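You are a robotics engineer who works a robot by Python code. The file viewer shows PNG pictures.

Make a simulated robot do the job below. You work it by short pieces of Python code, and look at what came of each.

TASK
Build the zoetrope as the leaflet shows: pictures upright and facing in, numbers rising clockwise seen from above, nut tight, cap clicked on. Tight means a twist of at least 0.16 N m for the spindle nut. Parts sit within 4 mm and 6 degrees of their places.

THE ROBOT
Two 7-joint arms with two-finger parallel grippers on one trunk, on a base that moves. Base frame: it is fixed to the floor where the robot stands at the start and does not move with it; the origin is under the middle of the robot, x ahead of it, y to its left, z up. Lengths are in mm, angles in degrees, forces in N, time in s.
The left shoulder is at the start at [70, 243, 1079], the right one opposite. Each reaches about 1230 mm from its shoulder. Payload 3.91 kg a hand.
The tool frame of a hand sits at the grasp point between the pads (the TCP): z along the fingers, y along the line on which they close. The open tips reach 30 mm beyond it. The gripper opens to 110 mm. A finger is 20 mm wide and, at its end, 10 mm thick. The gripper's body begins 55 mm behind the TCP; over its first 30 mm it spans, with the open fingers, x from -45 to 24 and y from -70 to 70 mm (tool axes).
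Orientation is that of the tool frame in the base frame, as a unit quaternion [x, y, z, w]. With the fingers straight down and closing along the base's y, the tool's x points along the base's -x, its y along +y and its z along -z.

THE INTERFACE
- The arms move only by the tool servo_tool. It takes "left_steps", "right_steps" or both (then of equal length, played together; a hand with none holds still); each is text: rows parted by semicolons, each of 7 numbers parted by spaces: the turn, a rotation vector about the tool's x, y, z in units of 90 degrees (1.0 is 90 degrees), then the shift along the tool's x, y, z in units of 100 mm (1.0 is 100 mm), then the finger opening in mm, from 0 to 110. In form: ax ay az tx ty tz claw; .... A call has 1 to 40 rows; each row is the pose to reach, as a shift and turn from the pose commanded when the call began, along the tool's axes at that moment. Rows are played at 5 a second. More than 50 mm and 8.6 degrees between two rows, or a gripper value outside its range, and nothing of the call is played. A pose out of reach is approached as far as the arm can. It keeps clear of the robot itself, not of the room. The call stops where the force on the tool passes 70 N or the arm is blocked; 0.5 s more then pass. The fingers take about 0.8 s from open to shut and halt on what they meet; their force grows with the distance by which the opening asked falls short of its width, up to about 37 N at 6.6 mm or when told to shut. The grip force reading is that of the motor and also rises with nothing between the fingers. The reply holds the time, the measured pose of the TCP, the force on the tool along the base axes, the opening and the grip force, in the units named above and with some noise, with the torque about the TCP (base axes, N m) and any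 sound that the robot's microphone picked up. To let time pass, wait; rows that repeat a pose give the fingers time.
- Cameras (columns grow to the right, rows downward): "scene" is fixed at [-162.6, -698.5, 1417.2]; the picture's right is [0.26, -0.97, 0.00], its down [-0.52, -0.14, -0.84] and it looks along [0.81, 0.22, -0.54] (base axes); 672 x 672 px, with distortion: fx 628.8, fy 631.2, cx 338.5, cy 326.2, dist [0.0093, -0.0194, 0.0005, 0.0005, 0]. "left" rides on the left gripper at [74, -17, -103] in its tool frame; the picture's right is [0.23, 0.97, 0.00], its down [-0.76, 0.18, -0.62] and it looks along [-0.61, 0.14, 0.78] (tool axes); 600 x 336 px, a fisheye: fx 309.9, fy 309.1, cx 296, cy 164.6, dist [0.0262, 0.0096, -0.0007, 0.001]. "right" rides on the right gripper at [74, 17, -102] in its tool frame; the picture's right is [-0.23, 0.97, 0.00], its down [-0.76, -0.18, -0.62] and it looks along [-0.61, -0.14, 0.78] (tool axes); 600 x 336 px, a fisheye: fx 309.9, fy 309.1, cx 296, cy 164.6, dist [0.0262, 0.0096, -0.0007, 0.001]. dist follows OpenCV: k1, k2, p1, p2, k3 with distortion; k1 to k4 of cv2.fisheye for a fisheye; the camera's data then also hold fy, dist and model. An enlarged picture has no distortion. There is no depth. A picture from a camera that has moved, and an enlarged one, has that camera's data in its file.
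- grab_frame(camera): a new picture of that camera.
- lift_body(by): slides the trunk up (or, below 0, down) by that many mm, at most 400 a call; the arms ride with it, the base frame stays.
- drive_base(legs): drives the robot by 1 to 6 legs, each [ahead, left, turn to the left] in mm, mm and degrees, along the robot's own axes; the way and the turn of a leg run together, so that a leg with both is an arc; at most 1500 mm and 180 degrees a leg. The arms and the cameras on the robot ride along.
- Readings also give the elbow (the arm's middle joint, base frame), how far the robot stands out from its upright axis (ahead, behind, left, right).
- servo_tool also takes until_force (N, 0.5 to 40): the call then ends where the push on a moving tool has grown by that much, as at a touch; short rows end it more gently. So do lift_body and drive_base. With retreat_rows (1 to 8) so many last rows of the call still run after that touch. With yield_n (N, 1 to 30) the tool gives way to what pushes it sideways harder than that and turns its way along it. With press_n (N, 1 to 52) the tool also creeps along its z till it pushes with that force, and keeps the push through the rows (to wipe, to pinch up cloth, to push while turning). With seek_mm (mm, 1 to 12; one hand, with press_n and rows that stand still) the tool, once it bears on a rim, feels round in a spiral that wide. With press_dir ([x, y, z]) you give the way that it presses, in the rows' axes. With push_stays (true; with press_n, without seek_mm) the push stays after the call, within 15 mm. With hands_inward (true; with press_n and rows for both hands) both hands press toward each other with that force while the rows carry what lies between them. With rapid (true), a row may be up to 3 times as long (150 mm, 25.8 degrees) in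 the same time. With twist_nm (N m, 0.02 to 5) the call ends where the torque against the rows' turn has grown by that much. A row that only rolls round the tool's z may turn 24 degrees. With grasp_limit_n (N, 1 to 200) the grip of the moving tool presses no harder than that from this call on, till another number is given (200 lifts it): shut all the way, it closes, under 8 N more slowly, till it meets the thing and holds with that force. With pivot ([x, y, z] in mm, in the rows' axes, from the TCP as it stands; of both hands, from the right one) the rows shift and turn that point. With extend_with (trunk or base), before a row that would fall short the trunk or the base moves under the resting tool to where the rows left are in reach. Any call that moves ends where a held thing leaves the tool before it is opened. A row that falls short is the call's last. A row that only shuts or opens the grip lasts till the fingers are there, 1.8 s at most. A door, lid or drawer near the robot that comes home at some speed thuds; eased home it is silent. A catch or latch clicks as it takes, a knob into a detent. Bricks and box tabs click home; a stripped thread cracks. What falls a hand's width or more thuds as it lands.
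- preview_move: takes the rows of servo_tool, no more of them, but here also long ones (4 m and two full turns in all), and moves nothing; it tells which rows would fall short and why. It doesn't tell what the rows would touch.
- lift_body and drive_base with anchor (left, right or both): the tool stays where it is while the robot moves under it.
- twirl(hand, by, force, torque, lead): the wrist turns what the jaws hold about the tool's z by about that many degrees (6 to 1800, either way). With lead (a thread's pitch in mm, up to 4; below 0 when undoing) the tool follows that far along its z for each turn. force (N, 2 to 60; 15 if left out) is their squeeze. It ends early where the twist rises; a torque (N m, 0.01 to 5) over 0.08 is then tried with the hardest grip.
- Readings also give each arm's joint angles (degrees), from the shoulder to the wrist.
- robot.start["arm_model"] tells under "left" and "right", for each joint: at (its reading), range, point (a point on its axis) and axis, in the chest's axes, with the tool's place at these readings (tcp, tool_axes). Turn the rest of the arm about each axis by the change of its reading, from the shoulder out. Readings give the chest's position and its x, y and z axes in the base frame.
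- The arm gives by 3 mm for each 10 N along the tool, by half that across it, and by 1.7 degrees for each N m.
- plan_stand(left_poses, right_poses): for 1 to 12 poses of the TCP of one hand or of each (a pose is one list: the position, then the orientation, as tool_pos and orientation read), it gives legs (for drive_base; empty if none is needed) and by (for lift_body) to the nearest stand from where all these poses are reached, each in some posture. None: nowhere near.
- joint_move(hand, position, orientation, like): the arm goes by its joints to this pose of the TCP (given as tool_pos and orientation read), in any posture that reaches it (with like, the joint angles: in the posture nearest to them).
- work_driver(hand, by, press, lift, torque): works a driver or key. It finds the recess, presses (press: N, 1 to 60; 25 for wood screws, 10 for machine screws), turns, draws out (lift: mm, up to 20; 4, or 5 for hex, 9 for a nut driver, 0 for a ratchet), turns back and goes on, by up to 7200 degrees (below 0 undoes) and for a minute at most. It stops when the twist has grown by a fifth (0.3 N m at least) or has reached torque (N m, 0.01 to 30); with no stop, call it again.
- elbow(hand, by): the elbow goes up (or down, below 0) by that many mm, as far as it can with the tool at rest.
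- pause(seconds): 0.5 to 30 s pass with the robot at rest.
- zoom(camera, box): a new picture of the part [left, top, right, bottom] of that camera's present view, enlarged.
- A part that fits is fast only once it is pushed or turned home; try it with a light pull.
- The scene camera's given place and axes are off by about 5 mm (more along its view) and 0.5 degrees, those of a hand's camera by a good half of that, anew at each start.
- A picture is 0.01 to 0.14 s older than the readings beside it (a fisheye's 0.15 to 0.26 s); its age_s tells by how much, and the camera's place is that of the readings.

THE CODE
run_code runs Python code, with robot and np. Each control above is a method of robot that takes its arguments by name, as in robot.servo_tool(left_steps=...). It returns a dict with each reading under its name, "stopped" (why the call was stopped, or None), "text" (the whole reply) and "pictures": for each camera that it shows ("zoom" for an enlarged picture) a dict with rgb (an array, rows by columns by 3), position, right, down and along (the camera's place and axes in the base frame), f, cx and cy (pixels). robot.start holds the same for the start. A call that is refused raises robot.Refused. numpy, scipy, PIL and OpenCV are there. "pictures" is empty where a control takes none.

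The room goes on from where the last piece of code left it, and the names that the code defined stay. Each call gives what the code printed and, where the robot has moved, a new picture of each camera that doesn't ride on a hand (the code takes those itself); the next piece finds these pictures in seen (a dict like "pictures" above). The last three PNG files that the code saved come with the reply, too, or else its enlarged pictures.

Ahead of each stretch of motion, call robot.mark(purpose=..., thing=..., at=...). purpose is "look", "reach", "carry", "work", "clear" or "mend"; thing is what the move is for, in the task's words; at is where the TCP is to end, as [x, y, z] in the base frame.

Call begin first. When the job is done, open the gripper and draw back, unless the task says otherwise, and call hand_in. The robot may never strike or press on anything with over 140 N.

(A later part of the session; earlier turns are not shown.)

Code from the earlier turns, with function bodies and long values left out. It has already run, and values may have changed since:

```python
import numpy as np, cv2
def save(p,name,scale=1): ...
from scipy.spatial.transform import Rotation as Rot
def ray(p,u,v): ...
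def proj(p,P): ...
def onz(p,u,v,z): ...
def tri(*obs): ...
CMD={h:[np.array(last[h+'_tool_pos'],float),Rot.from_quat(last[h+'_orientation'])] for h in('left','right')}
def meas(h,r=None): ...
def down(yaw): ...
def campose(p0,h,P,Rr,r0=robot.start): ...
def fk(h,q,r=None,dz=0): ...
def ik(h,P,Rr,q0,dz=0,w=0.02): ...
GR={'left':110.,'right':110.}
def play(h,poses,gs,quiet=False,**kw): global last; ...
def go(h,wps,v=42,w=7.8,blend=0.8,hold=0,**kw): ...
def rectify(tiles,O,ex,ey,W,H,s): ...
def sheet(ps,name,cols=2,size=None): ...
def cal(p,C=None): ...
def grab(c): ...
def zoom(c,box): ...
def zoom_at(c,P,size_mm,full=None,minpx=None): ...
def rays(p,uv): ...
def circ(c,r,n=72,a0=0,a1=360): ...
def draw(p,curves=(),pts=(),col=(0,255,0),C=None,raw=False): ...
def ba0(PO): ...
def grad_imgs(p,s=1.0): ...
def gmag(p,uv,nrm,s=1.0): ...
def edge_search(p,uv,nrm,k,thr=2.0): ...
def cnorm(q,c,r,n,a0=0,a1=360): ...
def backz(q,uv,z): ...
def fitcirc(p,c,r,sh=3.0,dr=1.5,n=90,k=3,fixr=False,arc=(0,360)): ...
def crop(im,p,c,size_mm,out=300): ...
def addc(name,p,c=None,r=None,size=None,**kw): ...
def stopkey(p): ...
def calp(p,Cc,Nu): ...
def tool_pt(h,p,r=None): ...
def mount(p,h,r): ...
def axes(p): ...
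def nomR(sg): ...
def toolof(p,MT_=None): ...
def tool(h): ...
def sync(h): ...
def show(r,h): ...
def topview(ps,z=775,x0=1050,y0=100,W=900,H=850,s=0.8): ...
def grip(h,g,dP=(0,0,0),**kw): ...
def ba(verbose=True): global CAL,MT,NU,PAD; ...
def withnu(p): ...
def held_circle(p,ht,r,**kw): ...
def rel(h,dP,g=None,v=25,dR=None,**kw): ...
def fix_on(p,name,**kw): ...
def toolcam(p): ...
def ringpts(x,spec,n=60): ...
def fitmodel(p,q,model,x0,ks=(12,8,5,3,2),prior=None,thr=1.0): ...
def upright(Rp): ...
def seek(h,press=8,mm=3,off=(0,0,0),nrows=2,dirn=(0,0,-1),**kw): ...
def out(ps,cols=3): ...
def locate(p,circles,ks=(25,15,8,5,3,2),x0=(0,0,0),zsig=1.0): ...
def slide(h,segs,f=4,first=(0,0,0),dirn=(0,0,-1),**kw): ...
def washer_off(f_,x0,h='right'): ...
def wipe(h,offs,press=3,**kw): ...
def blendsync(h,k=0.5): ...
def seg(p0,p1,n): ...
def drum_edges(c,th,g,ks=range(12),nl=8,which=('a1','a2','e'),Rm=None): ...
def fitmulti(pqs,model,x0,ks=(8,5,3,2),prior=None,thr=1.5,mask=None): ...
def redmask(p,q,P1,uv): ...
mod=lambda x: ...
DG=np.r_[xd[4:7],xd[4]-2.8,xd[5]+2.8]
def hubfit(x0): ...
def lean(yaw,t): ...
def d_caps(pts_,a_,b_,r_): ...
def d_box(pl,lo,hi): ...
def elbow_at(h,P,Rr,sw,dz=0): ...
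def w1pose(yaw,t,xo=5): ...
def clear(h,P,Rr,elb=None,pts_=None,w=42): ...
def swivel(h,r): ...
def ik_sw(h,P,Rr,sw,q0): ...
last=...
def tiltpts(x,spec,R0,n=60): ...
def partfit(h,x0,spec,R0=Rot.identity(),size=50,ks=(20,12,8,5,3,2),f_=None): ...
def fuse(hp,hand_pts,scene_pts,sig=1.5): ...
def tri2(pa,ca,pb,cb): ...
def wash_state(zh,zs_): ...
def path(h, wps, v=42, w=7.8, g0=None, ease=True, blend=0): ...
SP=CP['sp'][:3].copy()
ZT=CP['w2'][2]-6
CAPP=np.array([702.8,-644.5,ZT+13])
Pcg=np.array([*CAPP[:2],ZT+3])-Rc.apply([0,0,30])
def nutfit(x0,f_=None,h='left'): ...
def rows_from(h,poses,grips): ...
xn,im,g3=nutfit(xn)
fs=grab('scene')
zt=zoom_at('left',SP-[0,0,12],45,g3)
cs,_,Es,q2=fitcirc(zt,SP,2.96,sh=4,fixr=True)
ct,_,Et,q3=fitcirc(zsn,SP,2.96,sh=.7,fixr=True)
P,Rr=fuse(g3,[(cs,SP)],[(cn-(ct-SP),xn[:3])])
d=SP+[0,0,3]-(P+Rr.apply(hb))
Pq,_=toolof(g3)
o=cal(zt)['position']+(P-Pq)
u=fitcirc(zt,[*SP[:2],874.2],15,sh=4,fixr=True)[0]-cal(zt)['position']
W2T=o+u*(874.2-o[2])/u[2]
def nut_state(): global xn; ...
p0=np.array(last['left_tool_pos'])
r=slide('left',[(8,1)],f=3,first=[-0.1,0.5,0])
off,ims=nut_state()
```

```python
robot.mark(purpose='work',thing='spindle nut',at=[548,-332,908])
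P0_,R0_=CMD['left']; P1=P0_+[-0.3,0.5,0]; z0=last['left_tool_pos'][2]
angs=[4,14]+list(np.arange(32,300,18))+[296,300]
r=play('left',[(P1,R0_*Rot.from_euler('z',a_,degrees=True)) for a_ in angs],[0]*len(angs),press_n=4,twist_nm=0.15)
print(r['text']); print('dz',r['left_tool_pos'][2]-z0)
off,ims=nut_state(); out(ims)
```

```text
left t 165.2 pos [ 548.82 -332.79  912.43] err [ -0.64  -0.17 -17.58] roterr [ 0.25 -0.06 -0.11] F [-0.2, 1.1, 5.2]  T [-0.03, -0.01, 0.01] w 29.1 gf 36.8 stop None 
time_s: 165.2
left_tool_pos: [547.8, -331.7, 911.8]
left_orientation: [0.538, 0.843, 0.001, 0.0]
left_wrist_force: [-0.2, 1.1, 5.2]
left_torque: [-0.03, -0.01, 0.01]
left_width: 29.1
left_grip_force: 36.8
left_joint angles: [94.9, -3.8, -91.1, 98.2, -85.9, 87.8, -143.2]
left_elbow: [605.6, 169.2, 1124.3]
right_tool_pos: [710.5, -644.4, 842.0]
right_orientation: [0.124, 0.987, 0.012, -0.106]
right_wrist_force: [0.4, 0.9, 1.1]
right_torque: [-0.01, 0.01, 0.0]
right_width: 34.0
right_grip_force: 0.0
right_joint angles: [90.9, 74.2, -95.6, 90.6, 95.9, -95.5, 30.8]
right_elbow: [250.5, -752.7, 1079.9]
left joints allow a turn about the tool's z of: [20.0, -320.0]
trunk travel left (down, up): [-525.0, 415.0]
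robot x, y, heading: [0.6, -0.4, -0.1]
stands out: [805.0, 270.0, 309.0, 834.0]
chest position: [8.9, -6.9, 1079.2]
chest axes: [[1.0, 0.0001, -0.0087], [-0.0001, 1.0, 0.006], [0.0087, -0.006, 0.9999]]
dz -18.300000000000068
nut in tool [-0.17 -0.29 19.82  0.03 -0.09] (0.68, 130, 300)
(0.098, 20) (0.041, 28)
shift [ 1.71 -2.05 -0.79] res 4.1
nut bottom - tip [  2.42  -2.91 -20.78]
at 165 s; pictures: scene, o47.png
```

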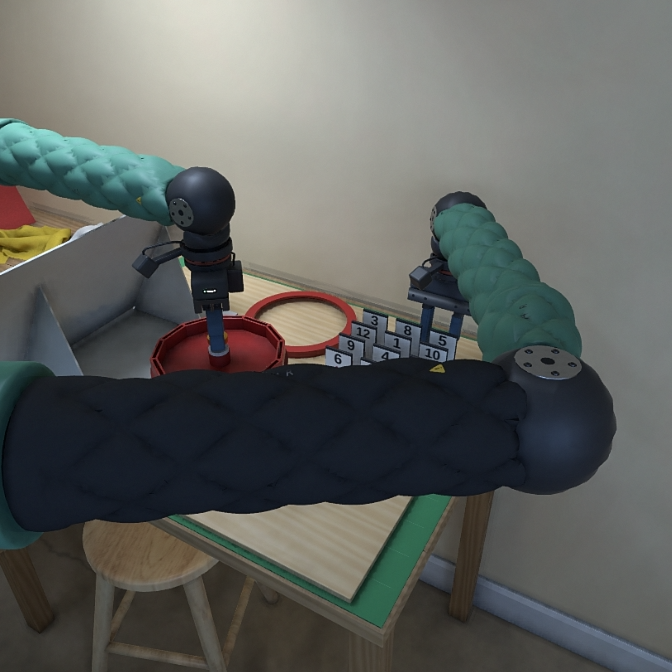

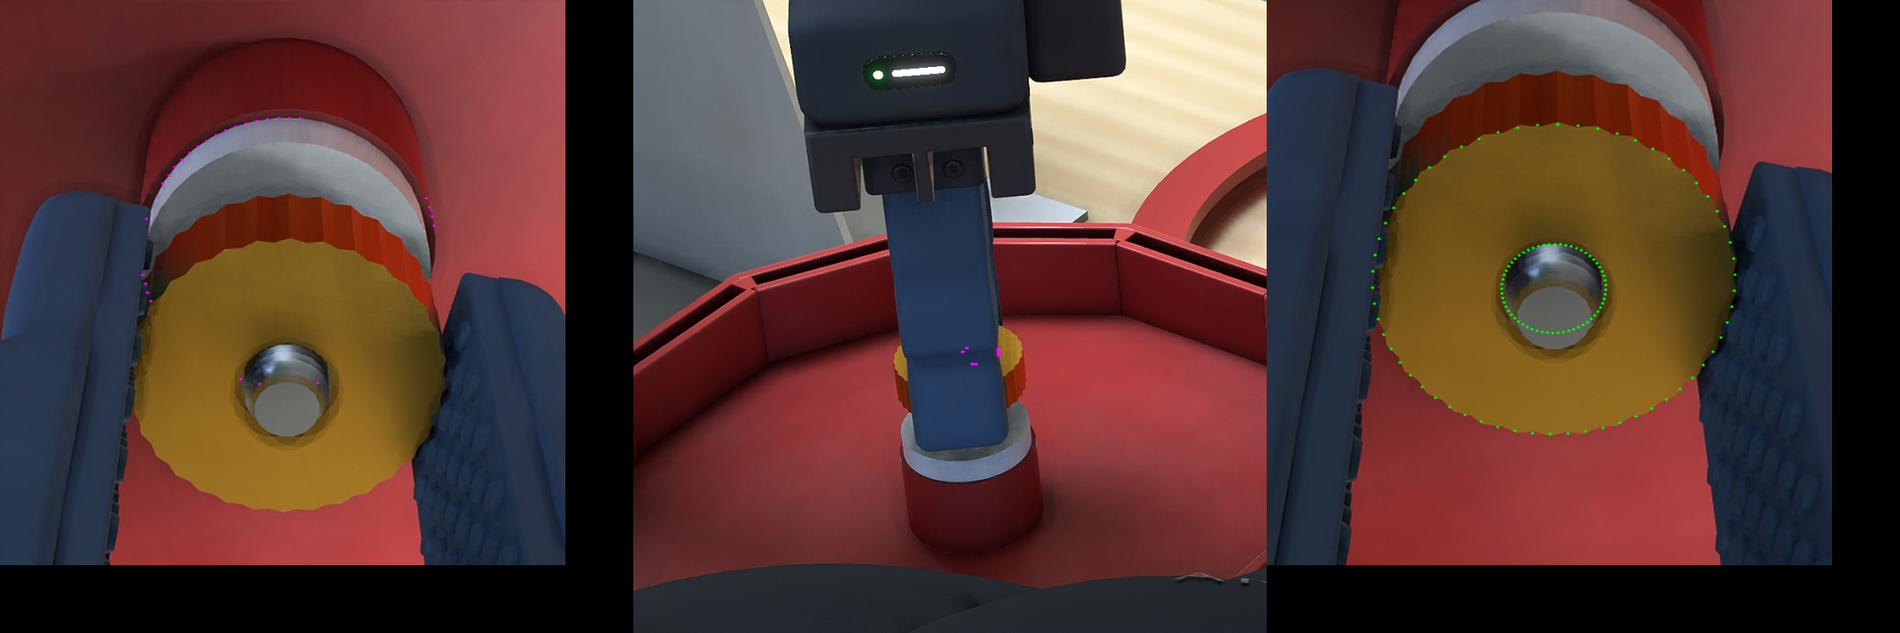

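```python
P,Rr=meas('left'); print(clear('left',P,Rr,np.array(last['left_elbow'])),swivel('left',last))
for dz in(0,80,150):
    print(dz,[clear('left',P-[0,0,4],Rr,elbow_at('left',P-[0,0,4],Rr,sw,dz))['fore'] for sw in(-14,-5,0,5,15)])
out([zoom('scene',[20,100,220,300])],1)
```

```text
{'fing': 152, 'body': 115, 'cam': 91, 'wrist': 129, 'fore': 24} (np.float64(5.0), 9)
0 [-23, -2, 9, 20, 42]
80 [-9, 11, 22, 33, 54]
150 [4, 23, 34, 44, 63]
at 165 s; pictures: o48.png
```

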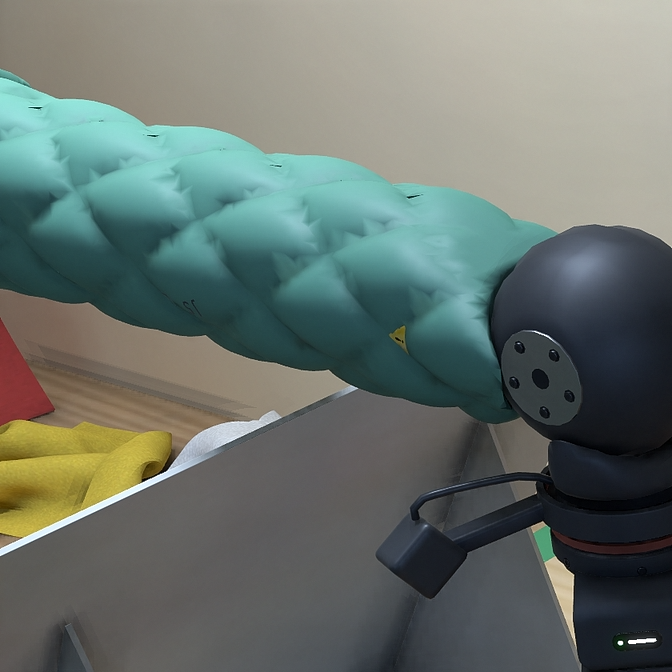

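```python
def nut_depth(h='left'):
    f_=grab(h); P,Rr=toolof(f_); z_=zoom_at(h,SP-[0,0,6],45,f_); q=toolcam(z_); c0=Rr.inv().apply(SP-P)
    def mdl(x): return ringpts(np.r_[x[:3],0,0],[(14.75,0,0,360)],n=150)
    xa,qa=fitmodel(z_,q,mdl,[0,0,c0[2]+7],ks=(40,30,20,12,8,6,5))
    zs_=zoom_at('scene',SP-[0,0,10],100,fs)
    print('nut top in tool',xa,qa); return xa,[z_,zs_]
r=robot.twirl(hand='left',by=360,force=20,torque=0.07,lead=1.25); last=r; sync('left'); GR['left']=r['left_width']; print(r['text'])
P,Rr=meas('left'); print(clear('left',P,Rr,np.array(last['left_elbow'])))
xa,ims=nut_depth(); out(ims,2)
```

```text
time_s: 191.6
left_tool_pos: [549.8, -333.8, 911.7]
left_orientation: [0.541, 0.841, 0.003, -0.003]
left_wrist_force: [-0.3, 0.1, -0.1]
left_mean force: [0.29, 0.32, -0.11]
left_torque: [0.01, 0.01, 0.04]
left_width: 45.2
left_grip_force: 0.0
left_joint angles: [93.4, -3.9, -89.9, 98.0, -87.1, 89.6, -143.6]
left_elbow: [606.4, 169.5, 1113.4]
right_tool_pos: [710.5, -644.6, 841.8]
right_orientation: [0.124, 0.987, 0.012, -0.106]
right_wrist_force: [0.0, -0.2, 0.7]
right_mean force: [0.07, -0.2, 0.0]
right_torque: [0.0, 0.04, -0.01]
right_width: 34.0
right_grip_force: 0.0
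right_joint angles: [90.9, 74.2, -95.5, 90.6, 95.9, -95.5, 30.8]
right_elbow: [250.5, -752.7, 1079.9]
trunk travel left (down, up): [-525.0, 415.0]
robot x, y, heading: [0.6, -0.4, -0.1]
stands out: [805.0, 270.0, 309.0, 834.0]
chest position: [9.2, -7.1, 1079.1]
chest axes: [[1.0, 0.0001, -0.009], [0.0, 1.0, 0.0062], [0.009, -0.0062, 0.9999]]
fingers rolled: 360.0
strokes: 3
{'fing': 153, 'body': 117, 'cam': 92, 'wrist': 132, 'fore': 20}
nut top in tool [ 0.82  0.02 19.92] (0.63, 73, 150)
at 192 s; pictures: scene, o49.png
```

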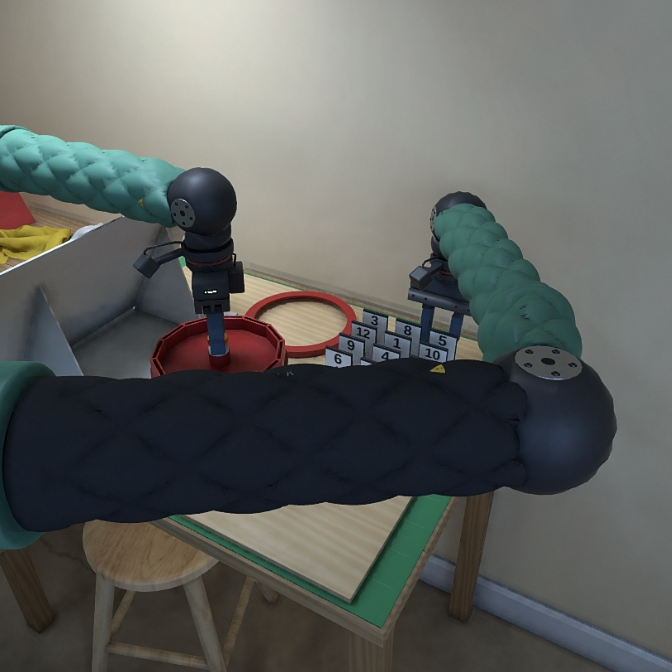

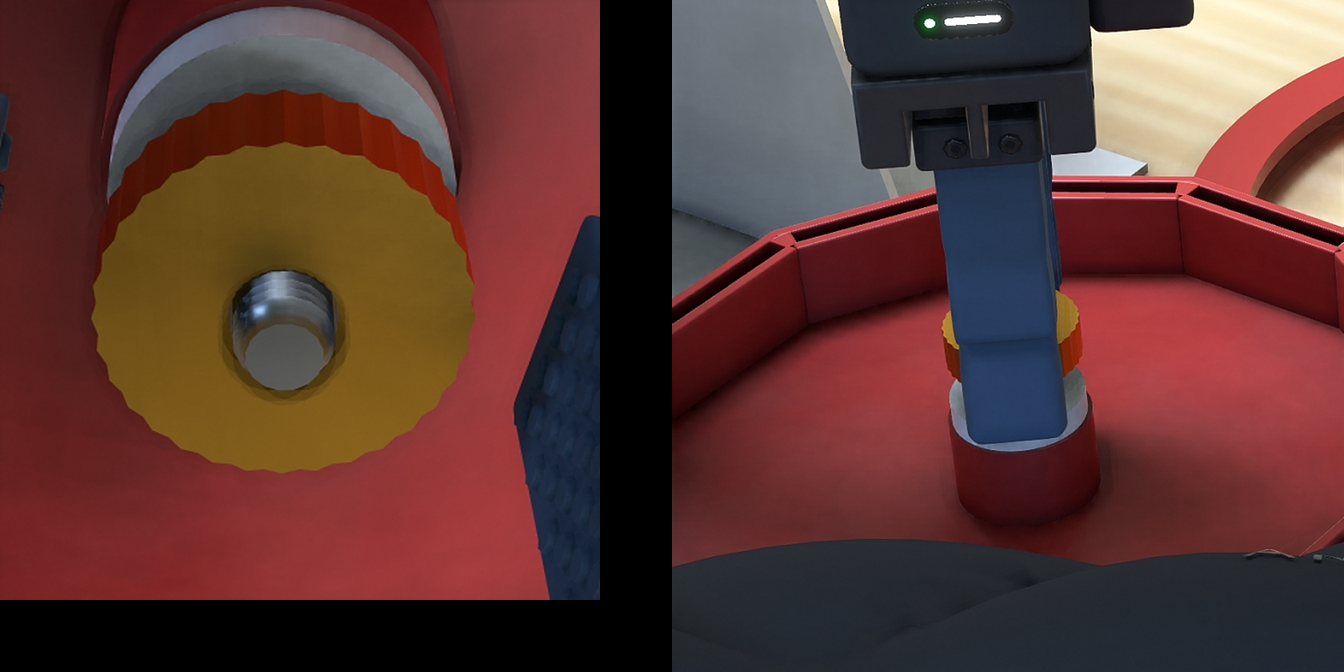

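```python
def protrusion(z_,h='left'):
    q=toolcam(z_); P,Rr=toolof(z_); c0=Rr.inv().apply(SP-P)
    xa,qa=fitmodel(z_,q,lambda x:ringpts(np.r_[x[:3],0,0],[(14.75,0,0,360)],n=150),[0,0,20],ks=(40,30,20,12,8,6,5))
    best=None
    for dz in np.arange(3,12,1.):
        xb,qb=fitmodel(z_,q,lambda x:ringpts(np.r_[xa[0],xa[1]+x[1],x[0],0,0],[(2.96,0,0,360)]),[xa[2]-dz,0],ks=(4,3,2))
        if best is None or qb[1]>best[1][1]: best=(xb,qb)
    print('nut',xa,'tip stands out',round(xa[2]-best[0][0],2),best[1]); return xa
protrusion(ims[0])
r=robot.twirl(hand='left',by=1300,force=15,torque=0.07,lead=1.25); last=r; sync('left'); GR['left']=r['left_width']; print(r['left_tool_pos'],r['left_joint angles'],r['left_elbow'],r['text'].split('chest axes')[1])
P,Rr=meas('left'); print(clear('left',P,Rr,np.array(last['left_elbow'])))
xa,ims=nut_depth(); protrusion(ims[0]); out(ims,2)
```

```text
nut [ 0.82  0.02 19.92] tip stands out 5.56 (0.33, 58, 60)
[548.7, -332.3, 910.5] [92.3, -4.1, -89.1, 97.7, -87.7, 91.4, -143.8] [602.3, 167.3, 1098.7] : [[1.0, 0.0, -0.009], [0.0, 1.0, 0.0063], [0.009, -0.0063, 0.9999]]
fingers rolled: 900.0
strokes: 6
{'fing': 151, 'body': 117, 'cam': 93, 'wrist': 132, 'fore': 14}
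nut top in tool [ 0.04 -0.88 20.82] (0.67, 78, 150)
nut [ 0.04 -0.87 20.83] tip stands out 8.35 (0.36, 58, 60)
at 252 s; pictures: scene, o50.png
```

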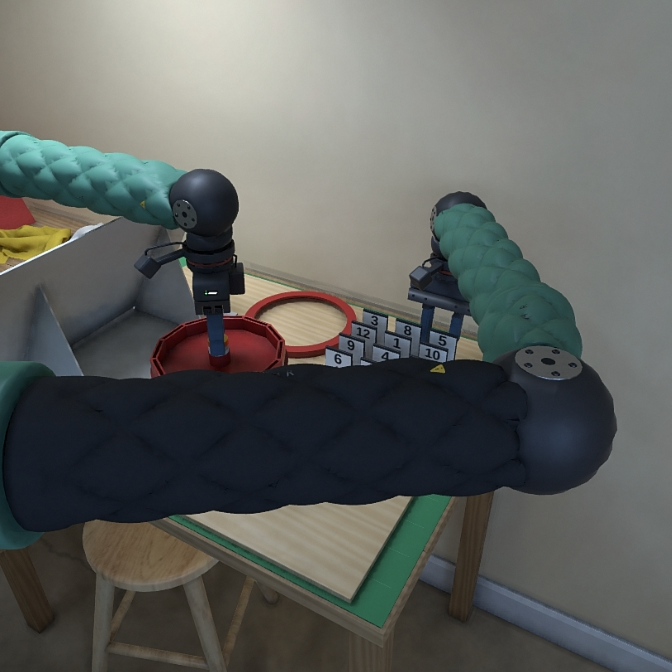

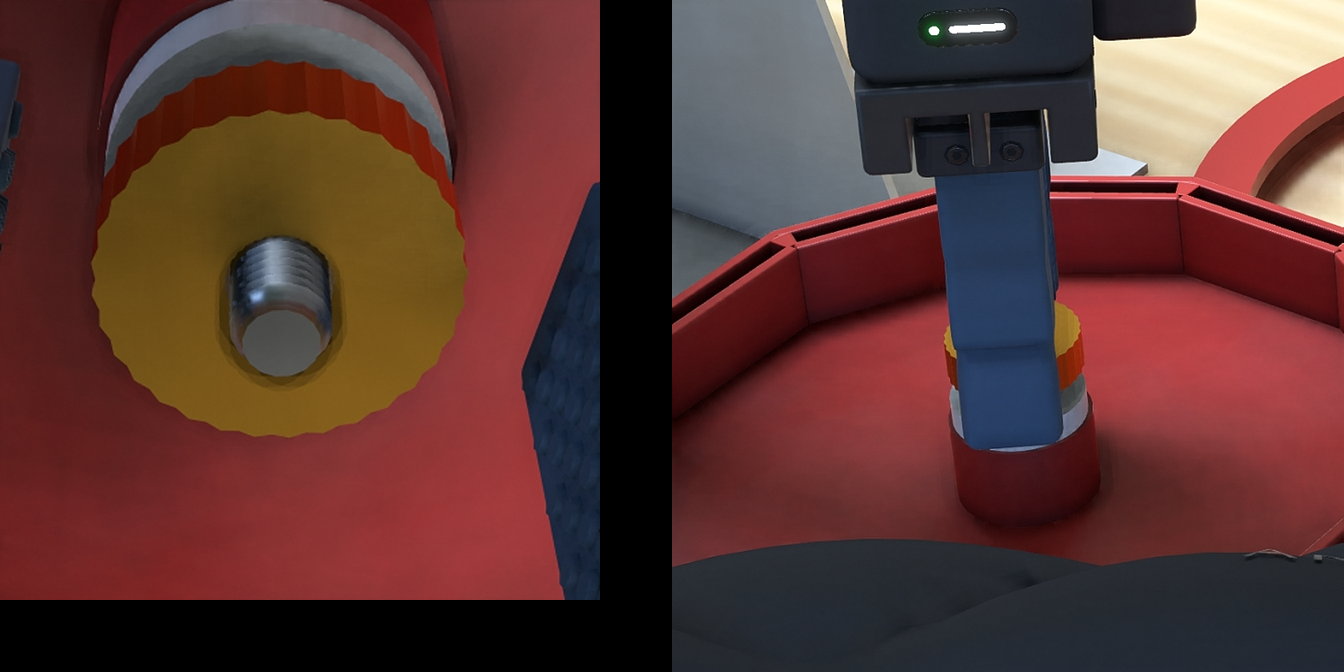

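```python
r=robot.elbow(hand='left',by=110); last=r; print(r['left_elbow'],r['left_tool_pos'])
sync('left'); xa,ims=nut_depth()
P0_,R0_=CMD['left']; P1=P0_+R0_.apply([xa[0],xa[1]+.3,xa[2]-19.8]); Rv=upright(R0_)*R0_
angs=[-5,-20]+list(np.arange(-43,-270,-23))+[-286,-290]
r=play('left',[(P1,Rv*Rot.from_euler('z',a_,degrees=True)) for a_ in angs],[45]*len(angs)); print(r['left_joint angles'],r['left_elbow'],clear('left',*meas('left'),np.array(r['left_elbow'])))
xa,ims=nut_depth(); protrusion(ims[0]); print('scene tip',fitcirc(ims[1],SP,2.96,sh=2,fixr=True)[0]-SP); out(ims,2)
```

```text
[587.2, 157.7, 1217.7] [548.3, -332.8, 910.9]
nut top in tool [ 0.01 -0.85 20.59] (0.6, 76, 150)
Traceback (most recent call last):
  File "code86", line 5, in <module>
    r=play('left',[(P1,Rv*Rot.from_euler('z',a_,degrees=True)) for a_ in angs],[45]*len(angs)); print(r['left_joint angles'],r['left_elbow'],clear('left',*meas('left'),np.array(r['left_elbow'])))
  File "code6", line 30, in play
    r=robot.servo_tool(**{h+'_steps':rows_from(h,poses,gs)},**kw); last=r
Refused: row 13 steps farther than a row can; nothing moved
at 253 s; pictures: scene, 471_zoom.png, 472_zoom.png
```

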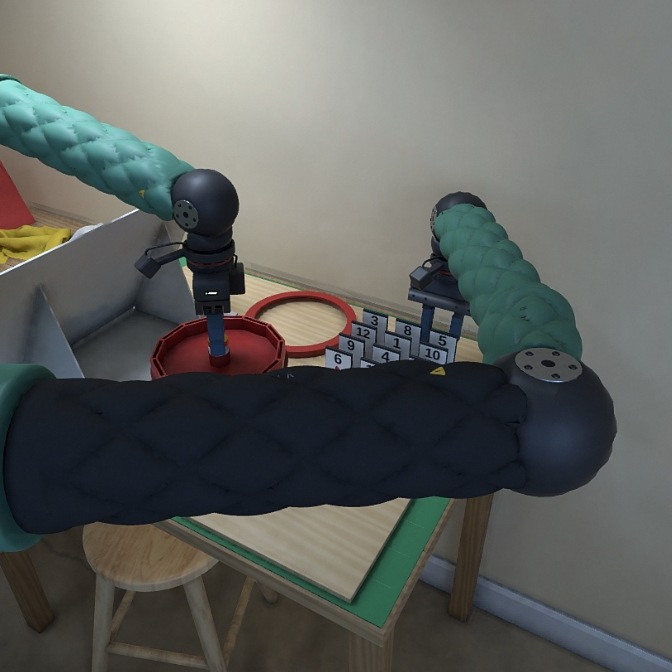

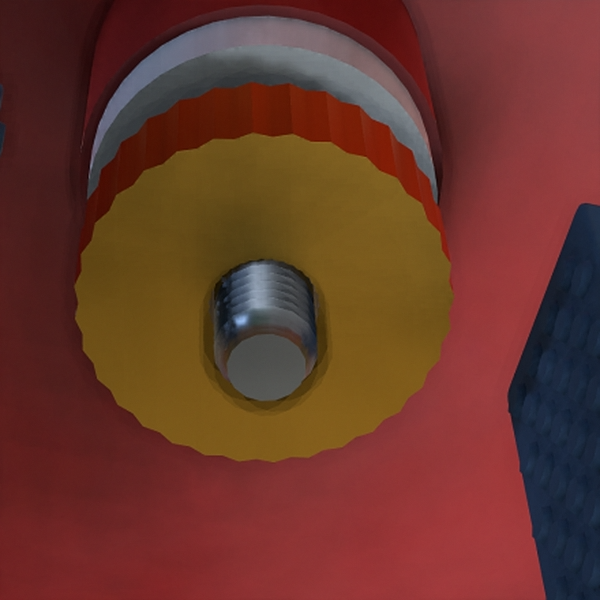

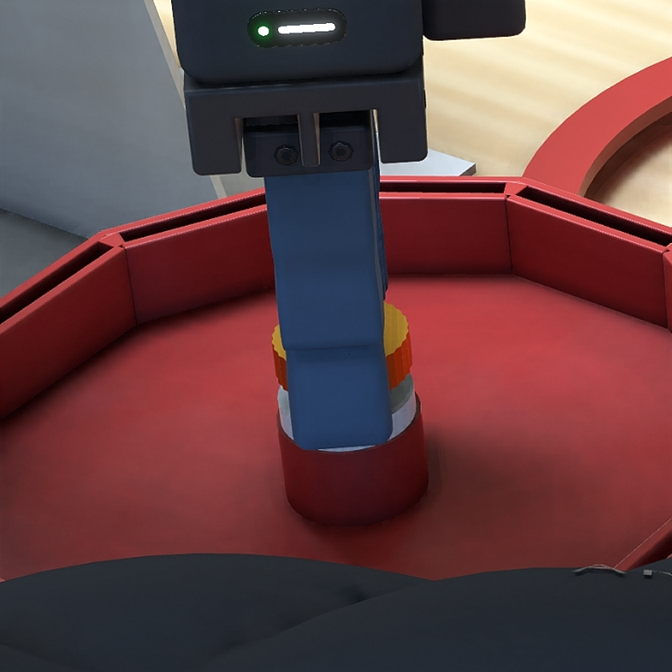

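```python
r=play('left',[(P1,R0_*Rot.from_euler('z',a_,degrees=True)) for a_ in angs],[45]*len(angs)); print(r['left_joint angles'],r['left_elbow'],clear('left',*meas('left'),np.array(r['left_elbow'])))
xa,ims=nut_depth(); protrusion(ims[0]); print('scene tip',fitcirc(ims[1],SP,2.96,sh=2,fixr=True)[0]-SP,'tilt',upright(tool('left')[1]).as_rotvec(degrees=True)); out(ims,2)
```

```text
Traceback (most recent call last):
  File "code87", line 1, in <module>
    r=play('left',[(P1,R0_*Rot.from_euler('z',a_,degrees=True)) for a_ in angs],[45]*len(angs)); print(r['left_joint angles'],r['left_elbow'],clear('left',*meas('left'),np.array(r['left_elbow'])))
  File "code6", line 30, in play
    r=robot.servo_tool(**{h+'_steps':rows_from(h,poses,gs)},**kw); last=r
Refused: row 13 steps farther than a row can; nothing moved
at 253 s; pictures: scene
```

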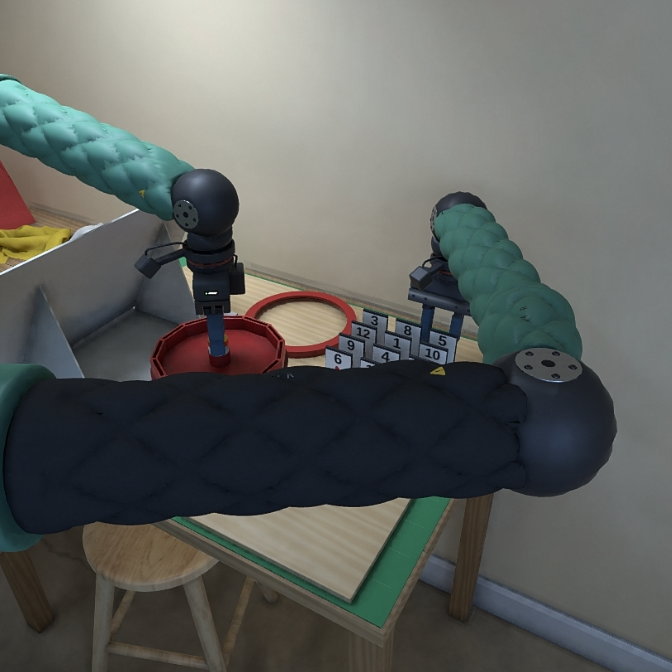

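```python
angs=[-6,-22]+list(np.arange(-45,-277,-23))+[-286,-290]; print(angs)
r=play('left',[(P1,R0_*Rot.from_euler('z',a_,degrees=True)) for a_ in angs],[45]*len(angs)); print(r['left_joint angles'],r['left_elbow'],clear('left',*meas('left'),np.array(r['left_elbow'])))
xa,ims=nut_depth(); protrusion(ims[0]); print('scene tip',fitcirc(ims[1],SP,2.96,sh=2,fixr=True)[0]-SP,'tilt',upright(tool('left')[1]).as_rotvec(degrees=True)); out(ims,2)
```

```text
[-6, -22, np.int64(-45), np.int64(-68), np.int64(-91), np.int64(-114), np.int64(-137), np.int64(-160), np.int64(-183), np.int64(-206), np.int64(-229), np.int64(-252), np.int64(-275), -286, -290]
left t 256.9 pos [ 547.12 -335.08  909.5 ] err [ 0.15 -0.1   0.29] roterr [-0.13 -0.06  0.02] F [-0.8, 0.1, -0.3]  T [-0.02, 0.0, 0.02] w 45.3 gf 0.1 stop None 
[131.5, -15.6, -122.9, 97.7, -44.0, 51.2, 128.0] [466.9, 68.0, 1404.5] {'fing': 153, 'body': 124, 'cam': 69, 'wrist': 133, 'fore': 114}
nut top in tool [ 0.56  0.01 20.43] (0.66, 75, 150)
nut [ 0.56  0.01 20.44] tip stands out 8.58 (0.32, 60, 60)
scene tip [0.04 0.08 0.  ] tilt [-1.16 -0.2  -0.  ]
at 257 s; pictures: scene, o51.png
```

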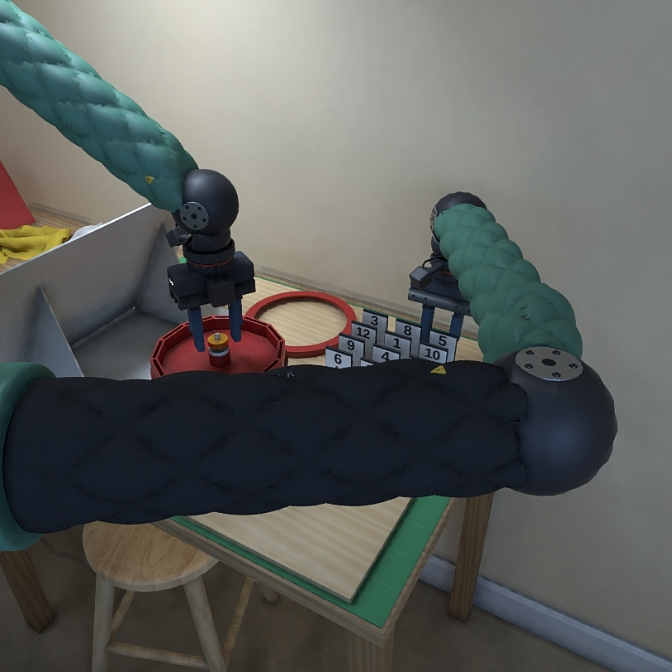

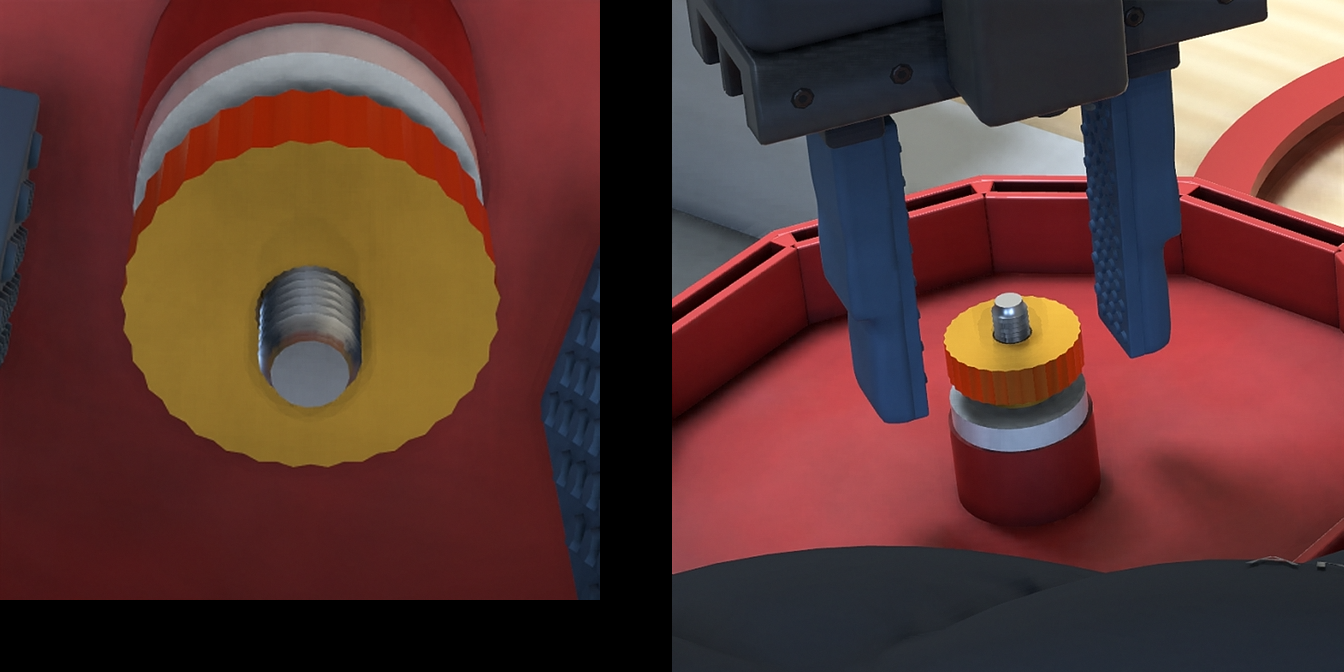

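```python
P,Rr=tool('left'); P0_,R0_=CMD['left']; dR=upright(Rr); R1=dR*R0_
P1=P0_+Rr.apply(xa[:3]+[0,0.3,5])-(dR*Rr).apply([0,0,25])
r=play('left',[(P1,R1),(P1,R1)],[36,0],grasp_limit_n=20); T0=np.array(r['left_torque'])
def turn(h,angs,lead=1.25,**kw):
    P0_,R0_=CMD[h]; y0=meas(h)[1]
    r=play(h,[(P0_+R0_.apply([0,0,lead*a_/360]),R0_*Rot.from_euler('z',a_,degrees=True)) for a_ in angs],[GR[h]]*len(angs),**kw)
    went=(y0.inv()*meas(h)[1]).as_rotvec(degrees=True)[2]
    if went<-20: went+=360
    if r['stopped']: CMD[h]=[P0_+R0_.apply([0,0,lead*went/360]),R0_*Rot.from_euler('z',went,degrees=True)]
    print('turned',round(went,1),r[h+'_joint angles'],r[h+'_elbow']); return r
r=turn('left',[3]+list(np.arange(10,283,8)),twist_nm=0.07)
xa,ims=nut_depth(); protrusion(ims[0]); out(ims,2)
```

```text
left t 258.4 pos [ 548.38 -332.42  907.43] err [ 0.87  1.88 -1.36] roterr [-0.41  0.04  0.08] F [0.9, 1.1, 1.8]  T [0.0, -0.01, 0.03] w 27.3 gf 17.3 stop None 
left t 260.8 pos [ 548.24 -334.33  909.02] err [ 0.74 -0.03  1.2 ] roterr [  -0.47    0.16 -120.48] F [0.8, 0.7, 0.7]  T [-0.01, 0.03, -0.09] w 27.3 gf 17.4 stop stopped in row 8 (left hand): the torque grew by the amount asked; the commanded pose is now the measured one ['stopped in row 8 (left hand): the torque grew by the amount asked; the commanded pose is now the measured one']
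turned 42.7 [121.8, -10.1, -114.9, 98.2, -58.6, 58.8, 94.3] [528.0, 115.9, 1343.6]
nut top in tool [-0.07 -0.21 20.58] (0.75, 69, 150)
nut [-0.07 -0.21 20.58] tip stands out 9.02 (0.27, 60, 60)
at 261 s; pictures: scene, o52.png
```

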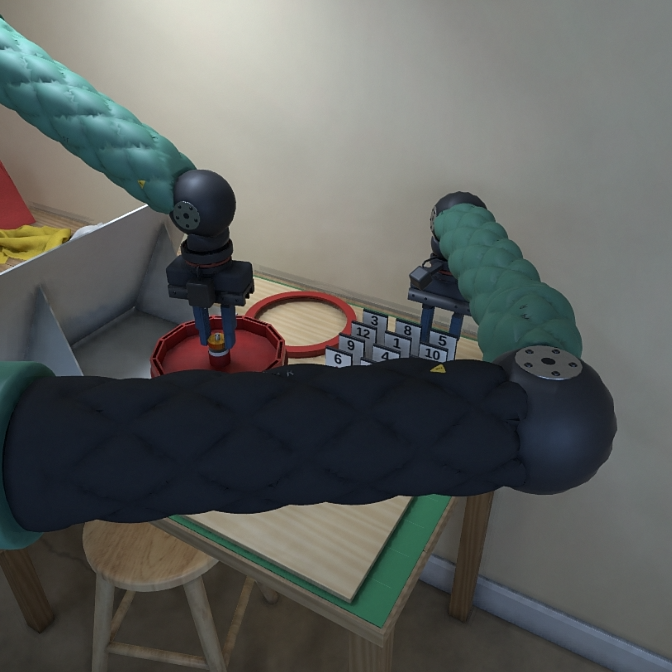

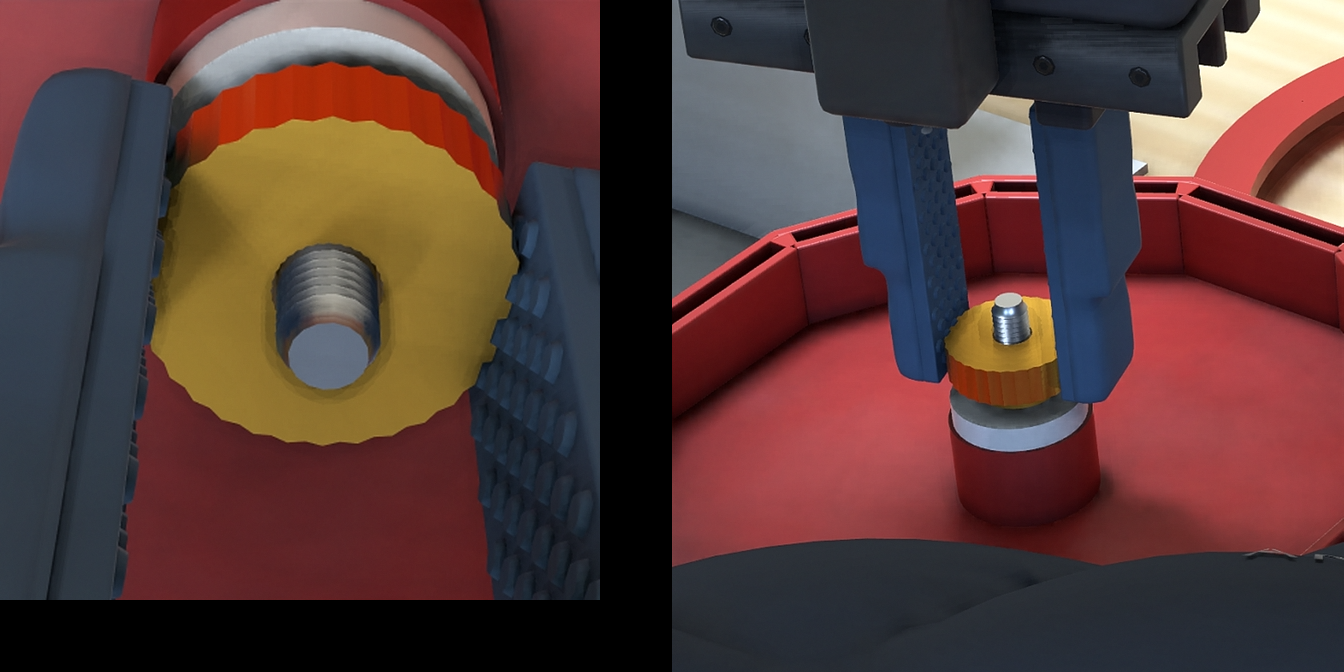

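```python
def drum_scene(th0,box=(130,290,310,400),mask=redmask,fix=False):
    z_=zoom('scene',box)
    x,q_=fitmulti([(z_,cal(z_))],lambda x:drum_edges([x[0],x[1],870.2],x[2],DG),[*SP[:2],th0],ks=(8,5,3,2),mask=mask); print('drum',x,q_); return x,z_
xs_,_=drum_scene(16.6)
r=grip('left',0,grasp_limit_n=200)
r=turn('left',list(np.arange(1.5,31,1.5)),twist_nm=0.27,press_n=12)
xs_,z_=drum_scene(xs_[2])
xa,ims=nut_depth(); protrusion(ims[0]); out(ims,2)
```

```text
drum [ 547.57 -331.81   14.14] (0.3, 170, 170)
left t 261.3 pos [ 548.22 -334.35  909.02] err [ 0.71 -0.05  0.38] roterr [-0.2   0.21  0.21] F [0.5, 2.0, -0.3] [0.65, 1.21, -0.03] T [-0.04, -0.06, 0.01] w 27.0 gf 35.7 stop None 
left t 266.7 pos [ 548.71 -332.88  908.73] err [1.21 1.41 0.19] roterr [-0.06  0.2  16.52] F [0.7, 2.7, 0.7]  T [0.03, 0.01, 0.02] w 26.7 gf 35.9 stop stopped in row 11 (left hand): the torque grew by the amount asked; the commanded pose is now the measured one ['stopped in row 11 (left hand): the torque grew by the amount asked; the commanded pose is now the measured one']
turned 13.8 [119.8, -9.3, -113.3, 98.1, -61.0, 60.9, 81.8] [533.9, 120.5, 1328.7]
drum [ 547.63 -331.91   14.12] (0.3, 166, 166)
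nut top in tool [-0.17 -0.23 20.58] (0.74, 69, 150)
nut [-0.18 -0.22 20.58] tip stands out 9.1 (0.29, 60, 60)
at 267 s; pictures: scene, o53.png
```

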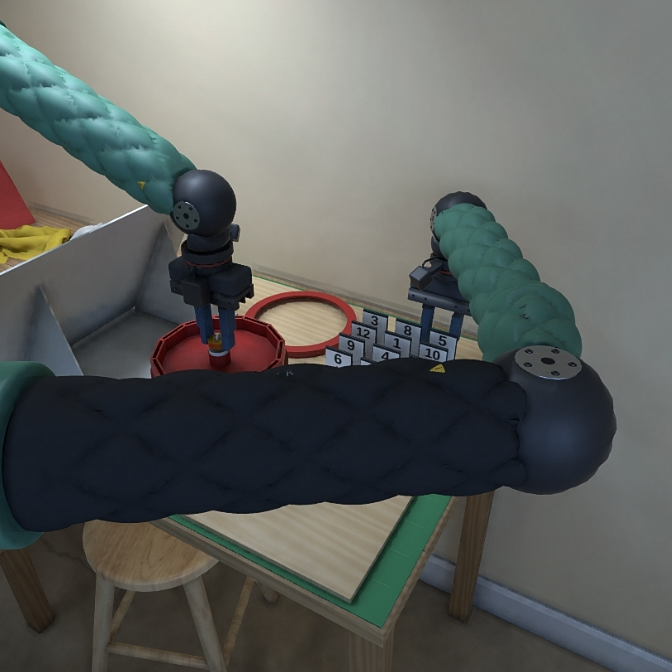

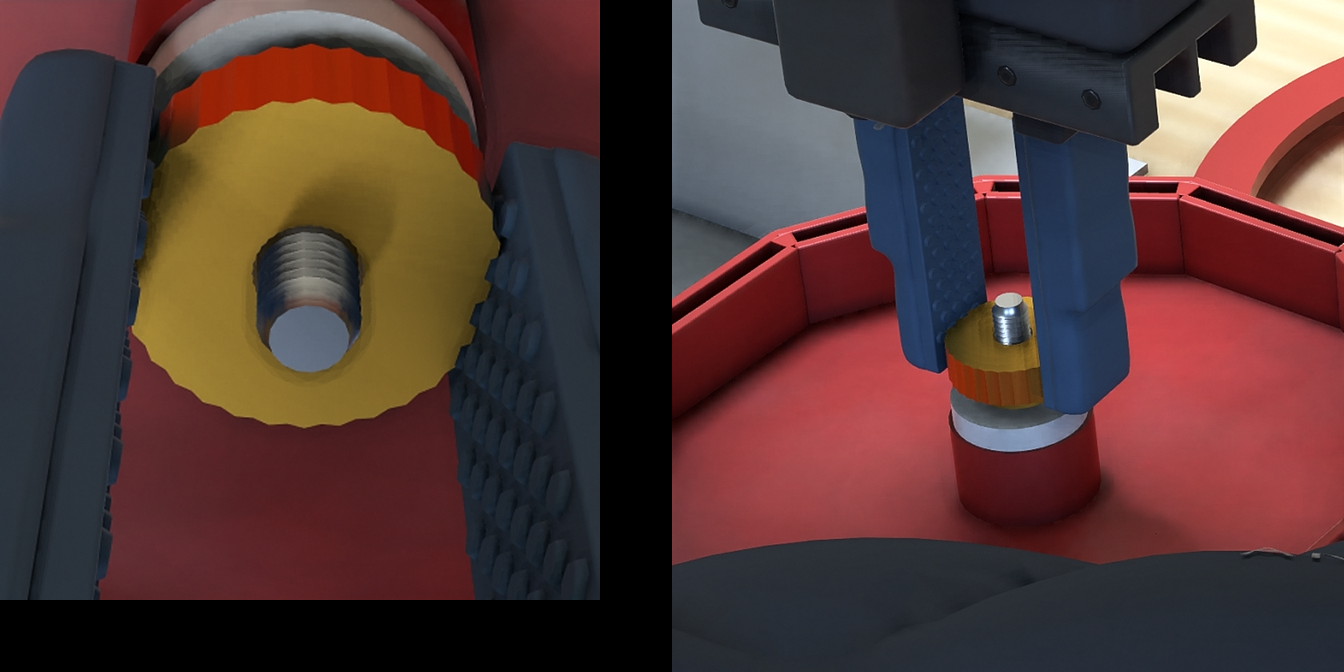

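```python
sync('left'); P0_,R0_=CMD['left']
robot.mark(purpose='clear',thing='spindle nut',at=[548,-55,1250])
po,gs=path('left',[(P0_+[0,0,50],R0_,46,22),([548,-290,1110],down(195),110),([548,-55,1250],down(235),110)],blend=1.5)
print(min(min(clear('left',P,Rr,None,w=110).values()) for P,Rr in po),robot.preview_move(left_steps=rows_from('left',po,gs))['text'])
r=play('left',[(P0_,R0_)]+po,[46]+gs); print(r['left_joint angles'],r['left_elbow'])
gl=grab('left'); zsn=zoom_at('scene',SP-[0,0,10],100,fs); print('scene tip',fitcirc(zsn,SP,2.96,sh=2,fixr=True)[0]-SP)
f32=grab('right'); z32=zoom_at('right',CAPP-[0,0,5],35,f32)
out([gl,zsn,z32])
```

```text
75 every row is in reach
left t 270.7 pos [ 547.59  -56.15 1251.09] err [-0.41 -1.15  1.09] roterr [-0.1  -0.16  0.21] F [0.4, 0.2, 0.6]  T [-0.02, 0.02, 0.0] w 109.8 gf 0.0 stop None 
[149.9, 21.3, -115.2, 109.7, -37.2, 77.6, 124.8] [341.7, 406.9, 1518.4]
scene tip [0.07 0.01 0.  ]
at 271 s; pictures: scene, o54.png
```

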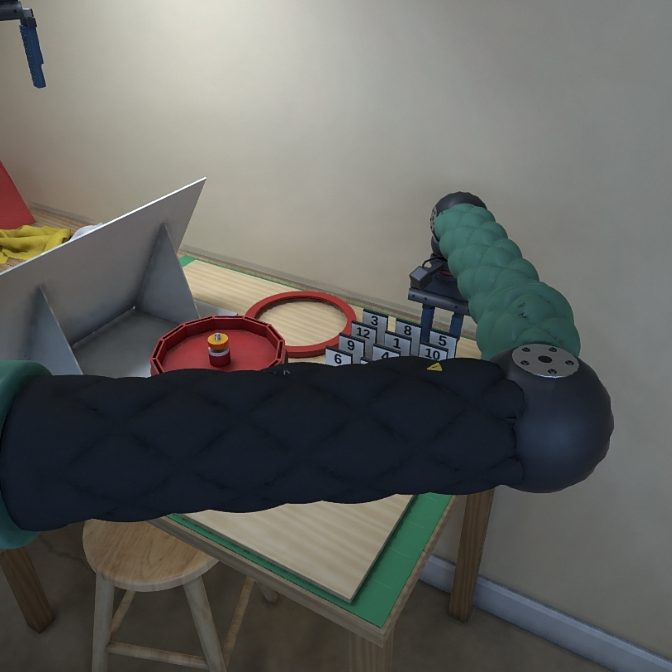

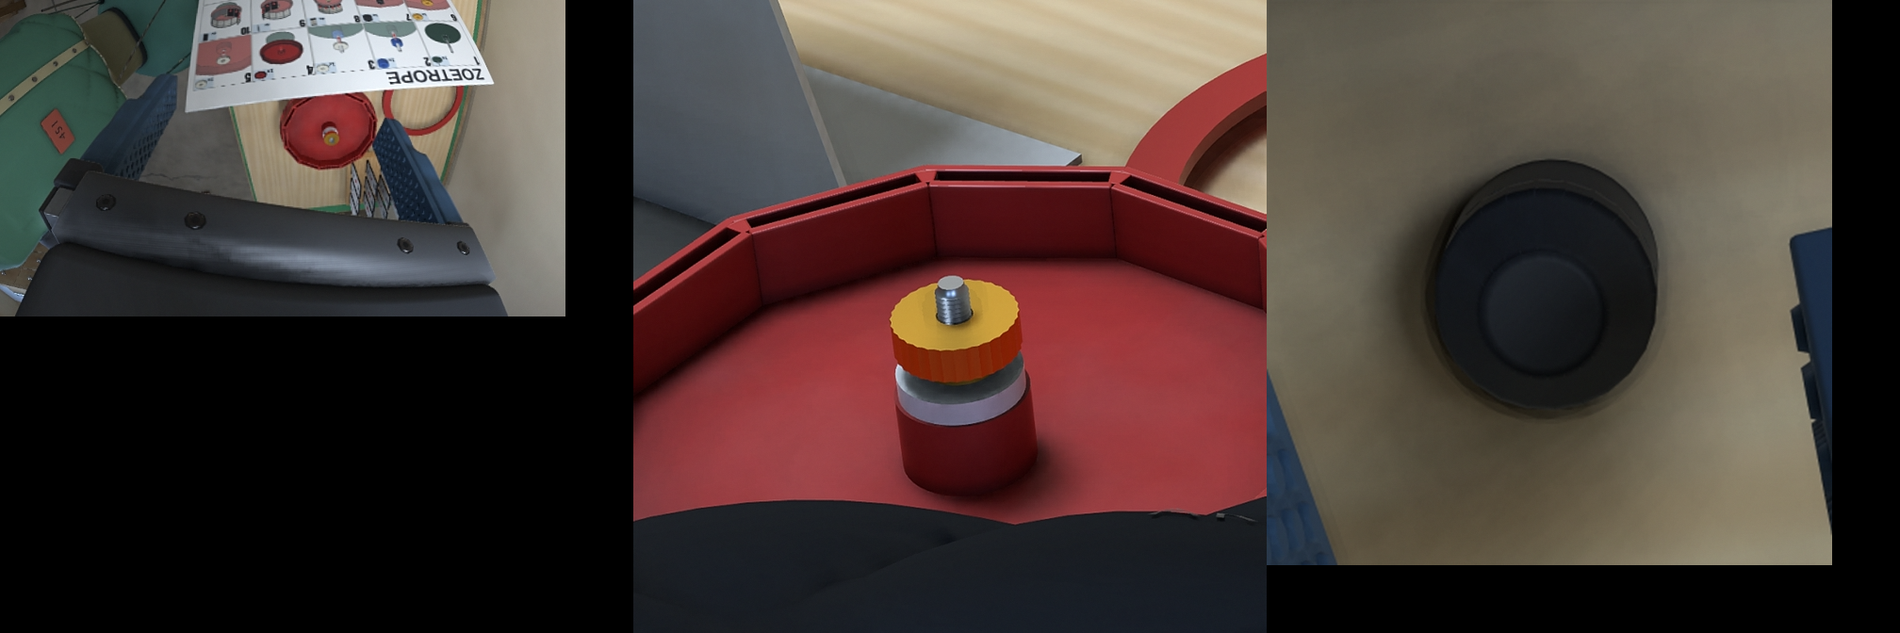

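```python
q=cal(z32)
def capm(x):
    c=lambda z,r_,a0,a1,n_:(circ([x[0],x[1],z],r_,n_,a0,a1),circ([x[0],x[1],z],r_,n_,a0+.1,a1+.1))
    L_=[c(ZT,x[4],110,200,20),c(ZT+x[2],x[4],0,360,60),c(ZT+x[3],x[5],0,360,40)]
    return np.vstack([l[0] for l in L_]),np.vstack([l[1] for l in L_])
k=600/565; c0=onz(q,(1546-1267)*k,298*k,ZT+9)
xc,q_=fitmodel(z32,q,capm,[c0[0],c0[1],9,14,8.95,4.55],ks=(10,6,4,3,2),thr=.4); print(xc,q_)
imb=dict(z32); imb['rgb']=(255*(z32['rgb']/255.)**.55).astype(np.uint8)
out([draw(imb,[capm(xc)[0]]),imb],2)
```

```text
[ 702.34 -644.76   11.63   16.7     8.94    4.87] (0.5, 93, 120)
at 271 s; pictures: o55.png
```

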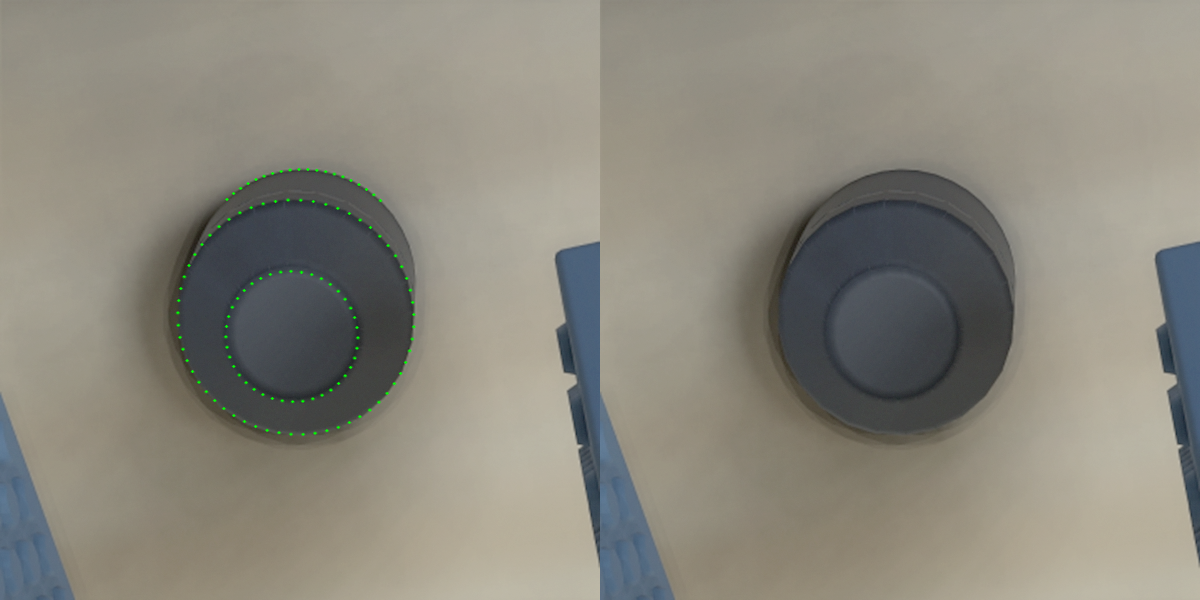

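```python
robot.mark(purpose='reach',thing='cap',at=Pcg.round().tolist())
P,Rr=toolof(z32); blendsync('right',.6)
R12=Rot.from_euler('y',-12,degrees=True)
specc=[(8.94,0,0,360),(4.87,-5.07,0,360),(8.94,11.63,-45,45)]
wantc=np.array([0,0,30.])+R12.apply([0,0,3.5-11.63])   # shoulder centre in the tool
d=np.array([xc[0],xc[1],ZT+11.63+2.5])-(P+Rr.apply(wantc)); print(d)
r=rel('right',d,g=30,v=12)
def capfit(x0,ks=(20,12,8,5,3,2),f_=None):
    f_=f_ or grab('right'); P,Rr=toolof(f_); z_=zoom_at('right',P+Rr.apply(x0[:3]),32,f_); q=toolcam(z_)
    x,q_=fitmodel(z_,q,lambda x:tiltpts(x,specc,R12),x0,ks=ks,thr=.4,prior=lambda y:y[3:5]/1.0); Rp=R12*Rot.from_rotvec([x[3],x[4],0],degrees=True)
    print('cap in tool',x,q_,'tilt in base',-upright(Rr*Rp).as_rotvec(degrees=True)[:2]); q['rgb']=(255*(z_['rgb']/255.)**.55).astype(np.uint8)
    return x,Rp,draw(q,[tiltpts(x,specc,R12)[0]],raw=True),f_
xk,Rp,im,f_=capfit(np.r_[wantc+R12.apply([0,0,2.5]),0,0],ks=(35,25,15,8,5,3,2))
P,Rr=toolof(f_); d=Rr.apply(xk[:3]-wantc); print('to go',d); out([im,f_],2)
```

```text
[ -1.8   -1.71 -34.83]
right t 272.2 pos [ 707.25 -644.2   807.64] err [-0.65  2.66 -1.09] roterr [-0.12  0.2   0.11] F [-0.1, -0.2, -0.3]  T [0.0, 0.01, -0.02] w 29.9 gf 0.0 stop None 
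cap in tool [ 0.29 -0.79 24.76 -0.25 -0.39] (0.55, 95, 135) tilt in base [-0.05 -0.11]
to go [ 0.57 -0.98 -2.95]
at 272 s; pictures: scene, o56.png
```

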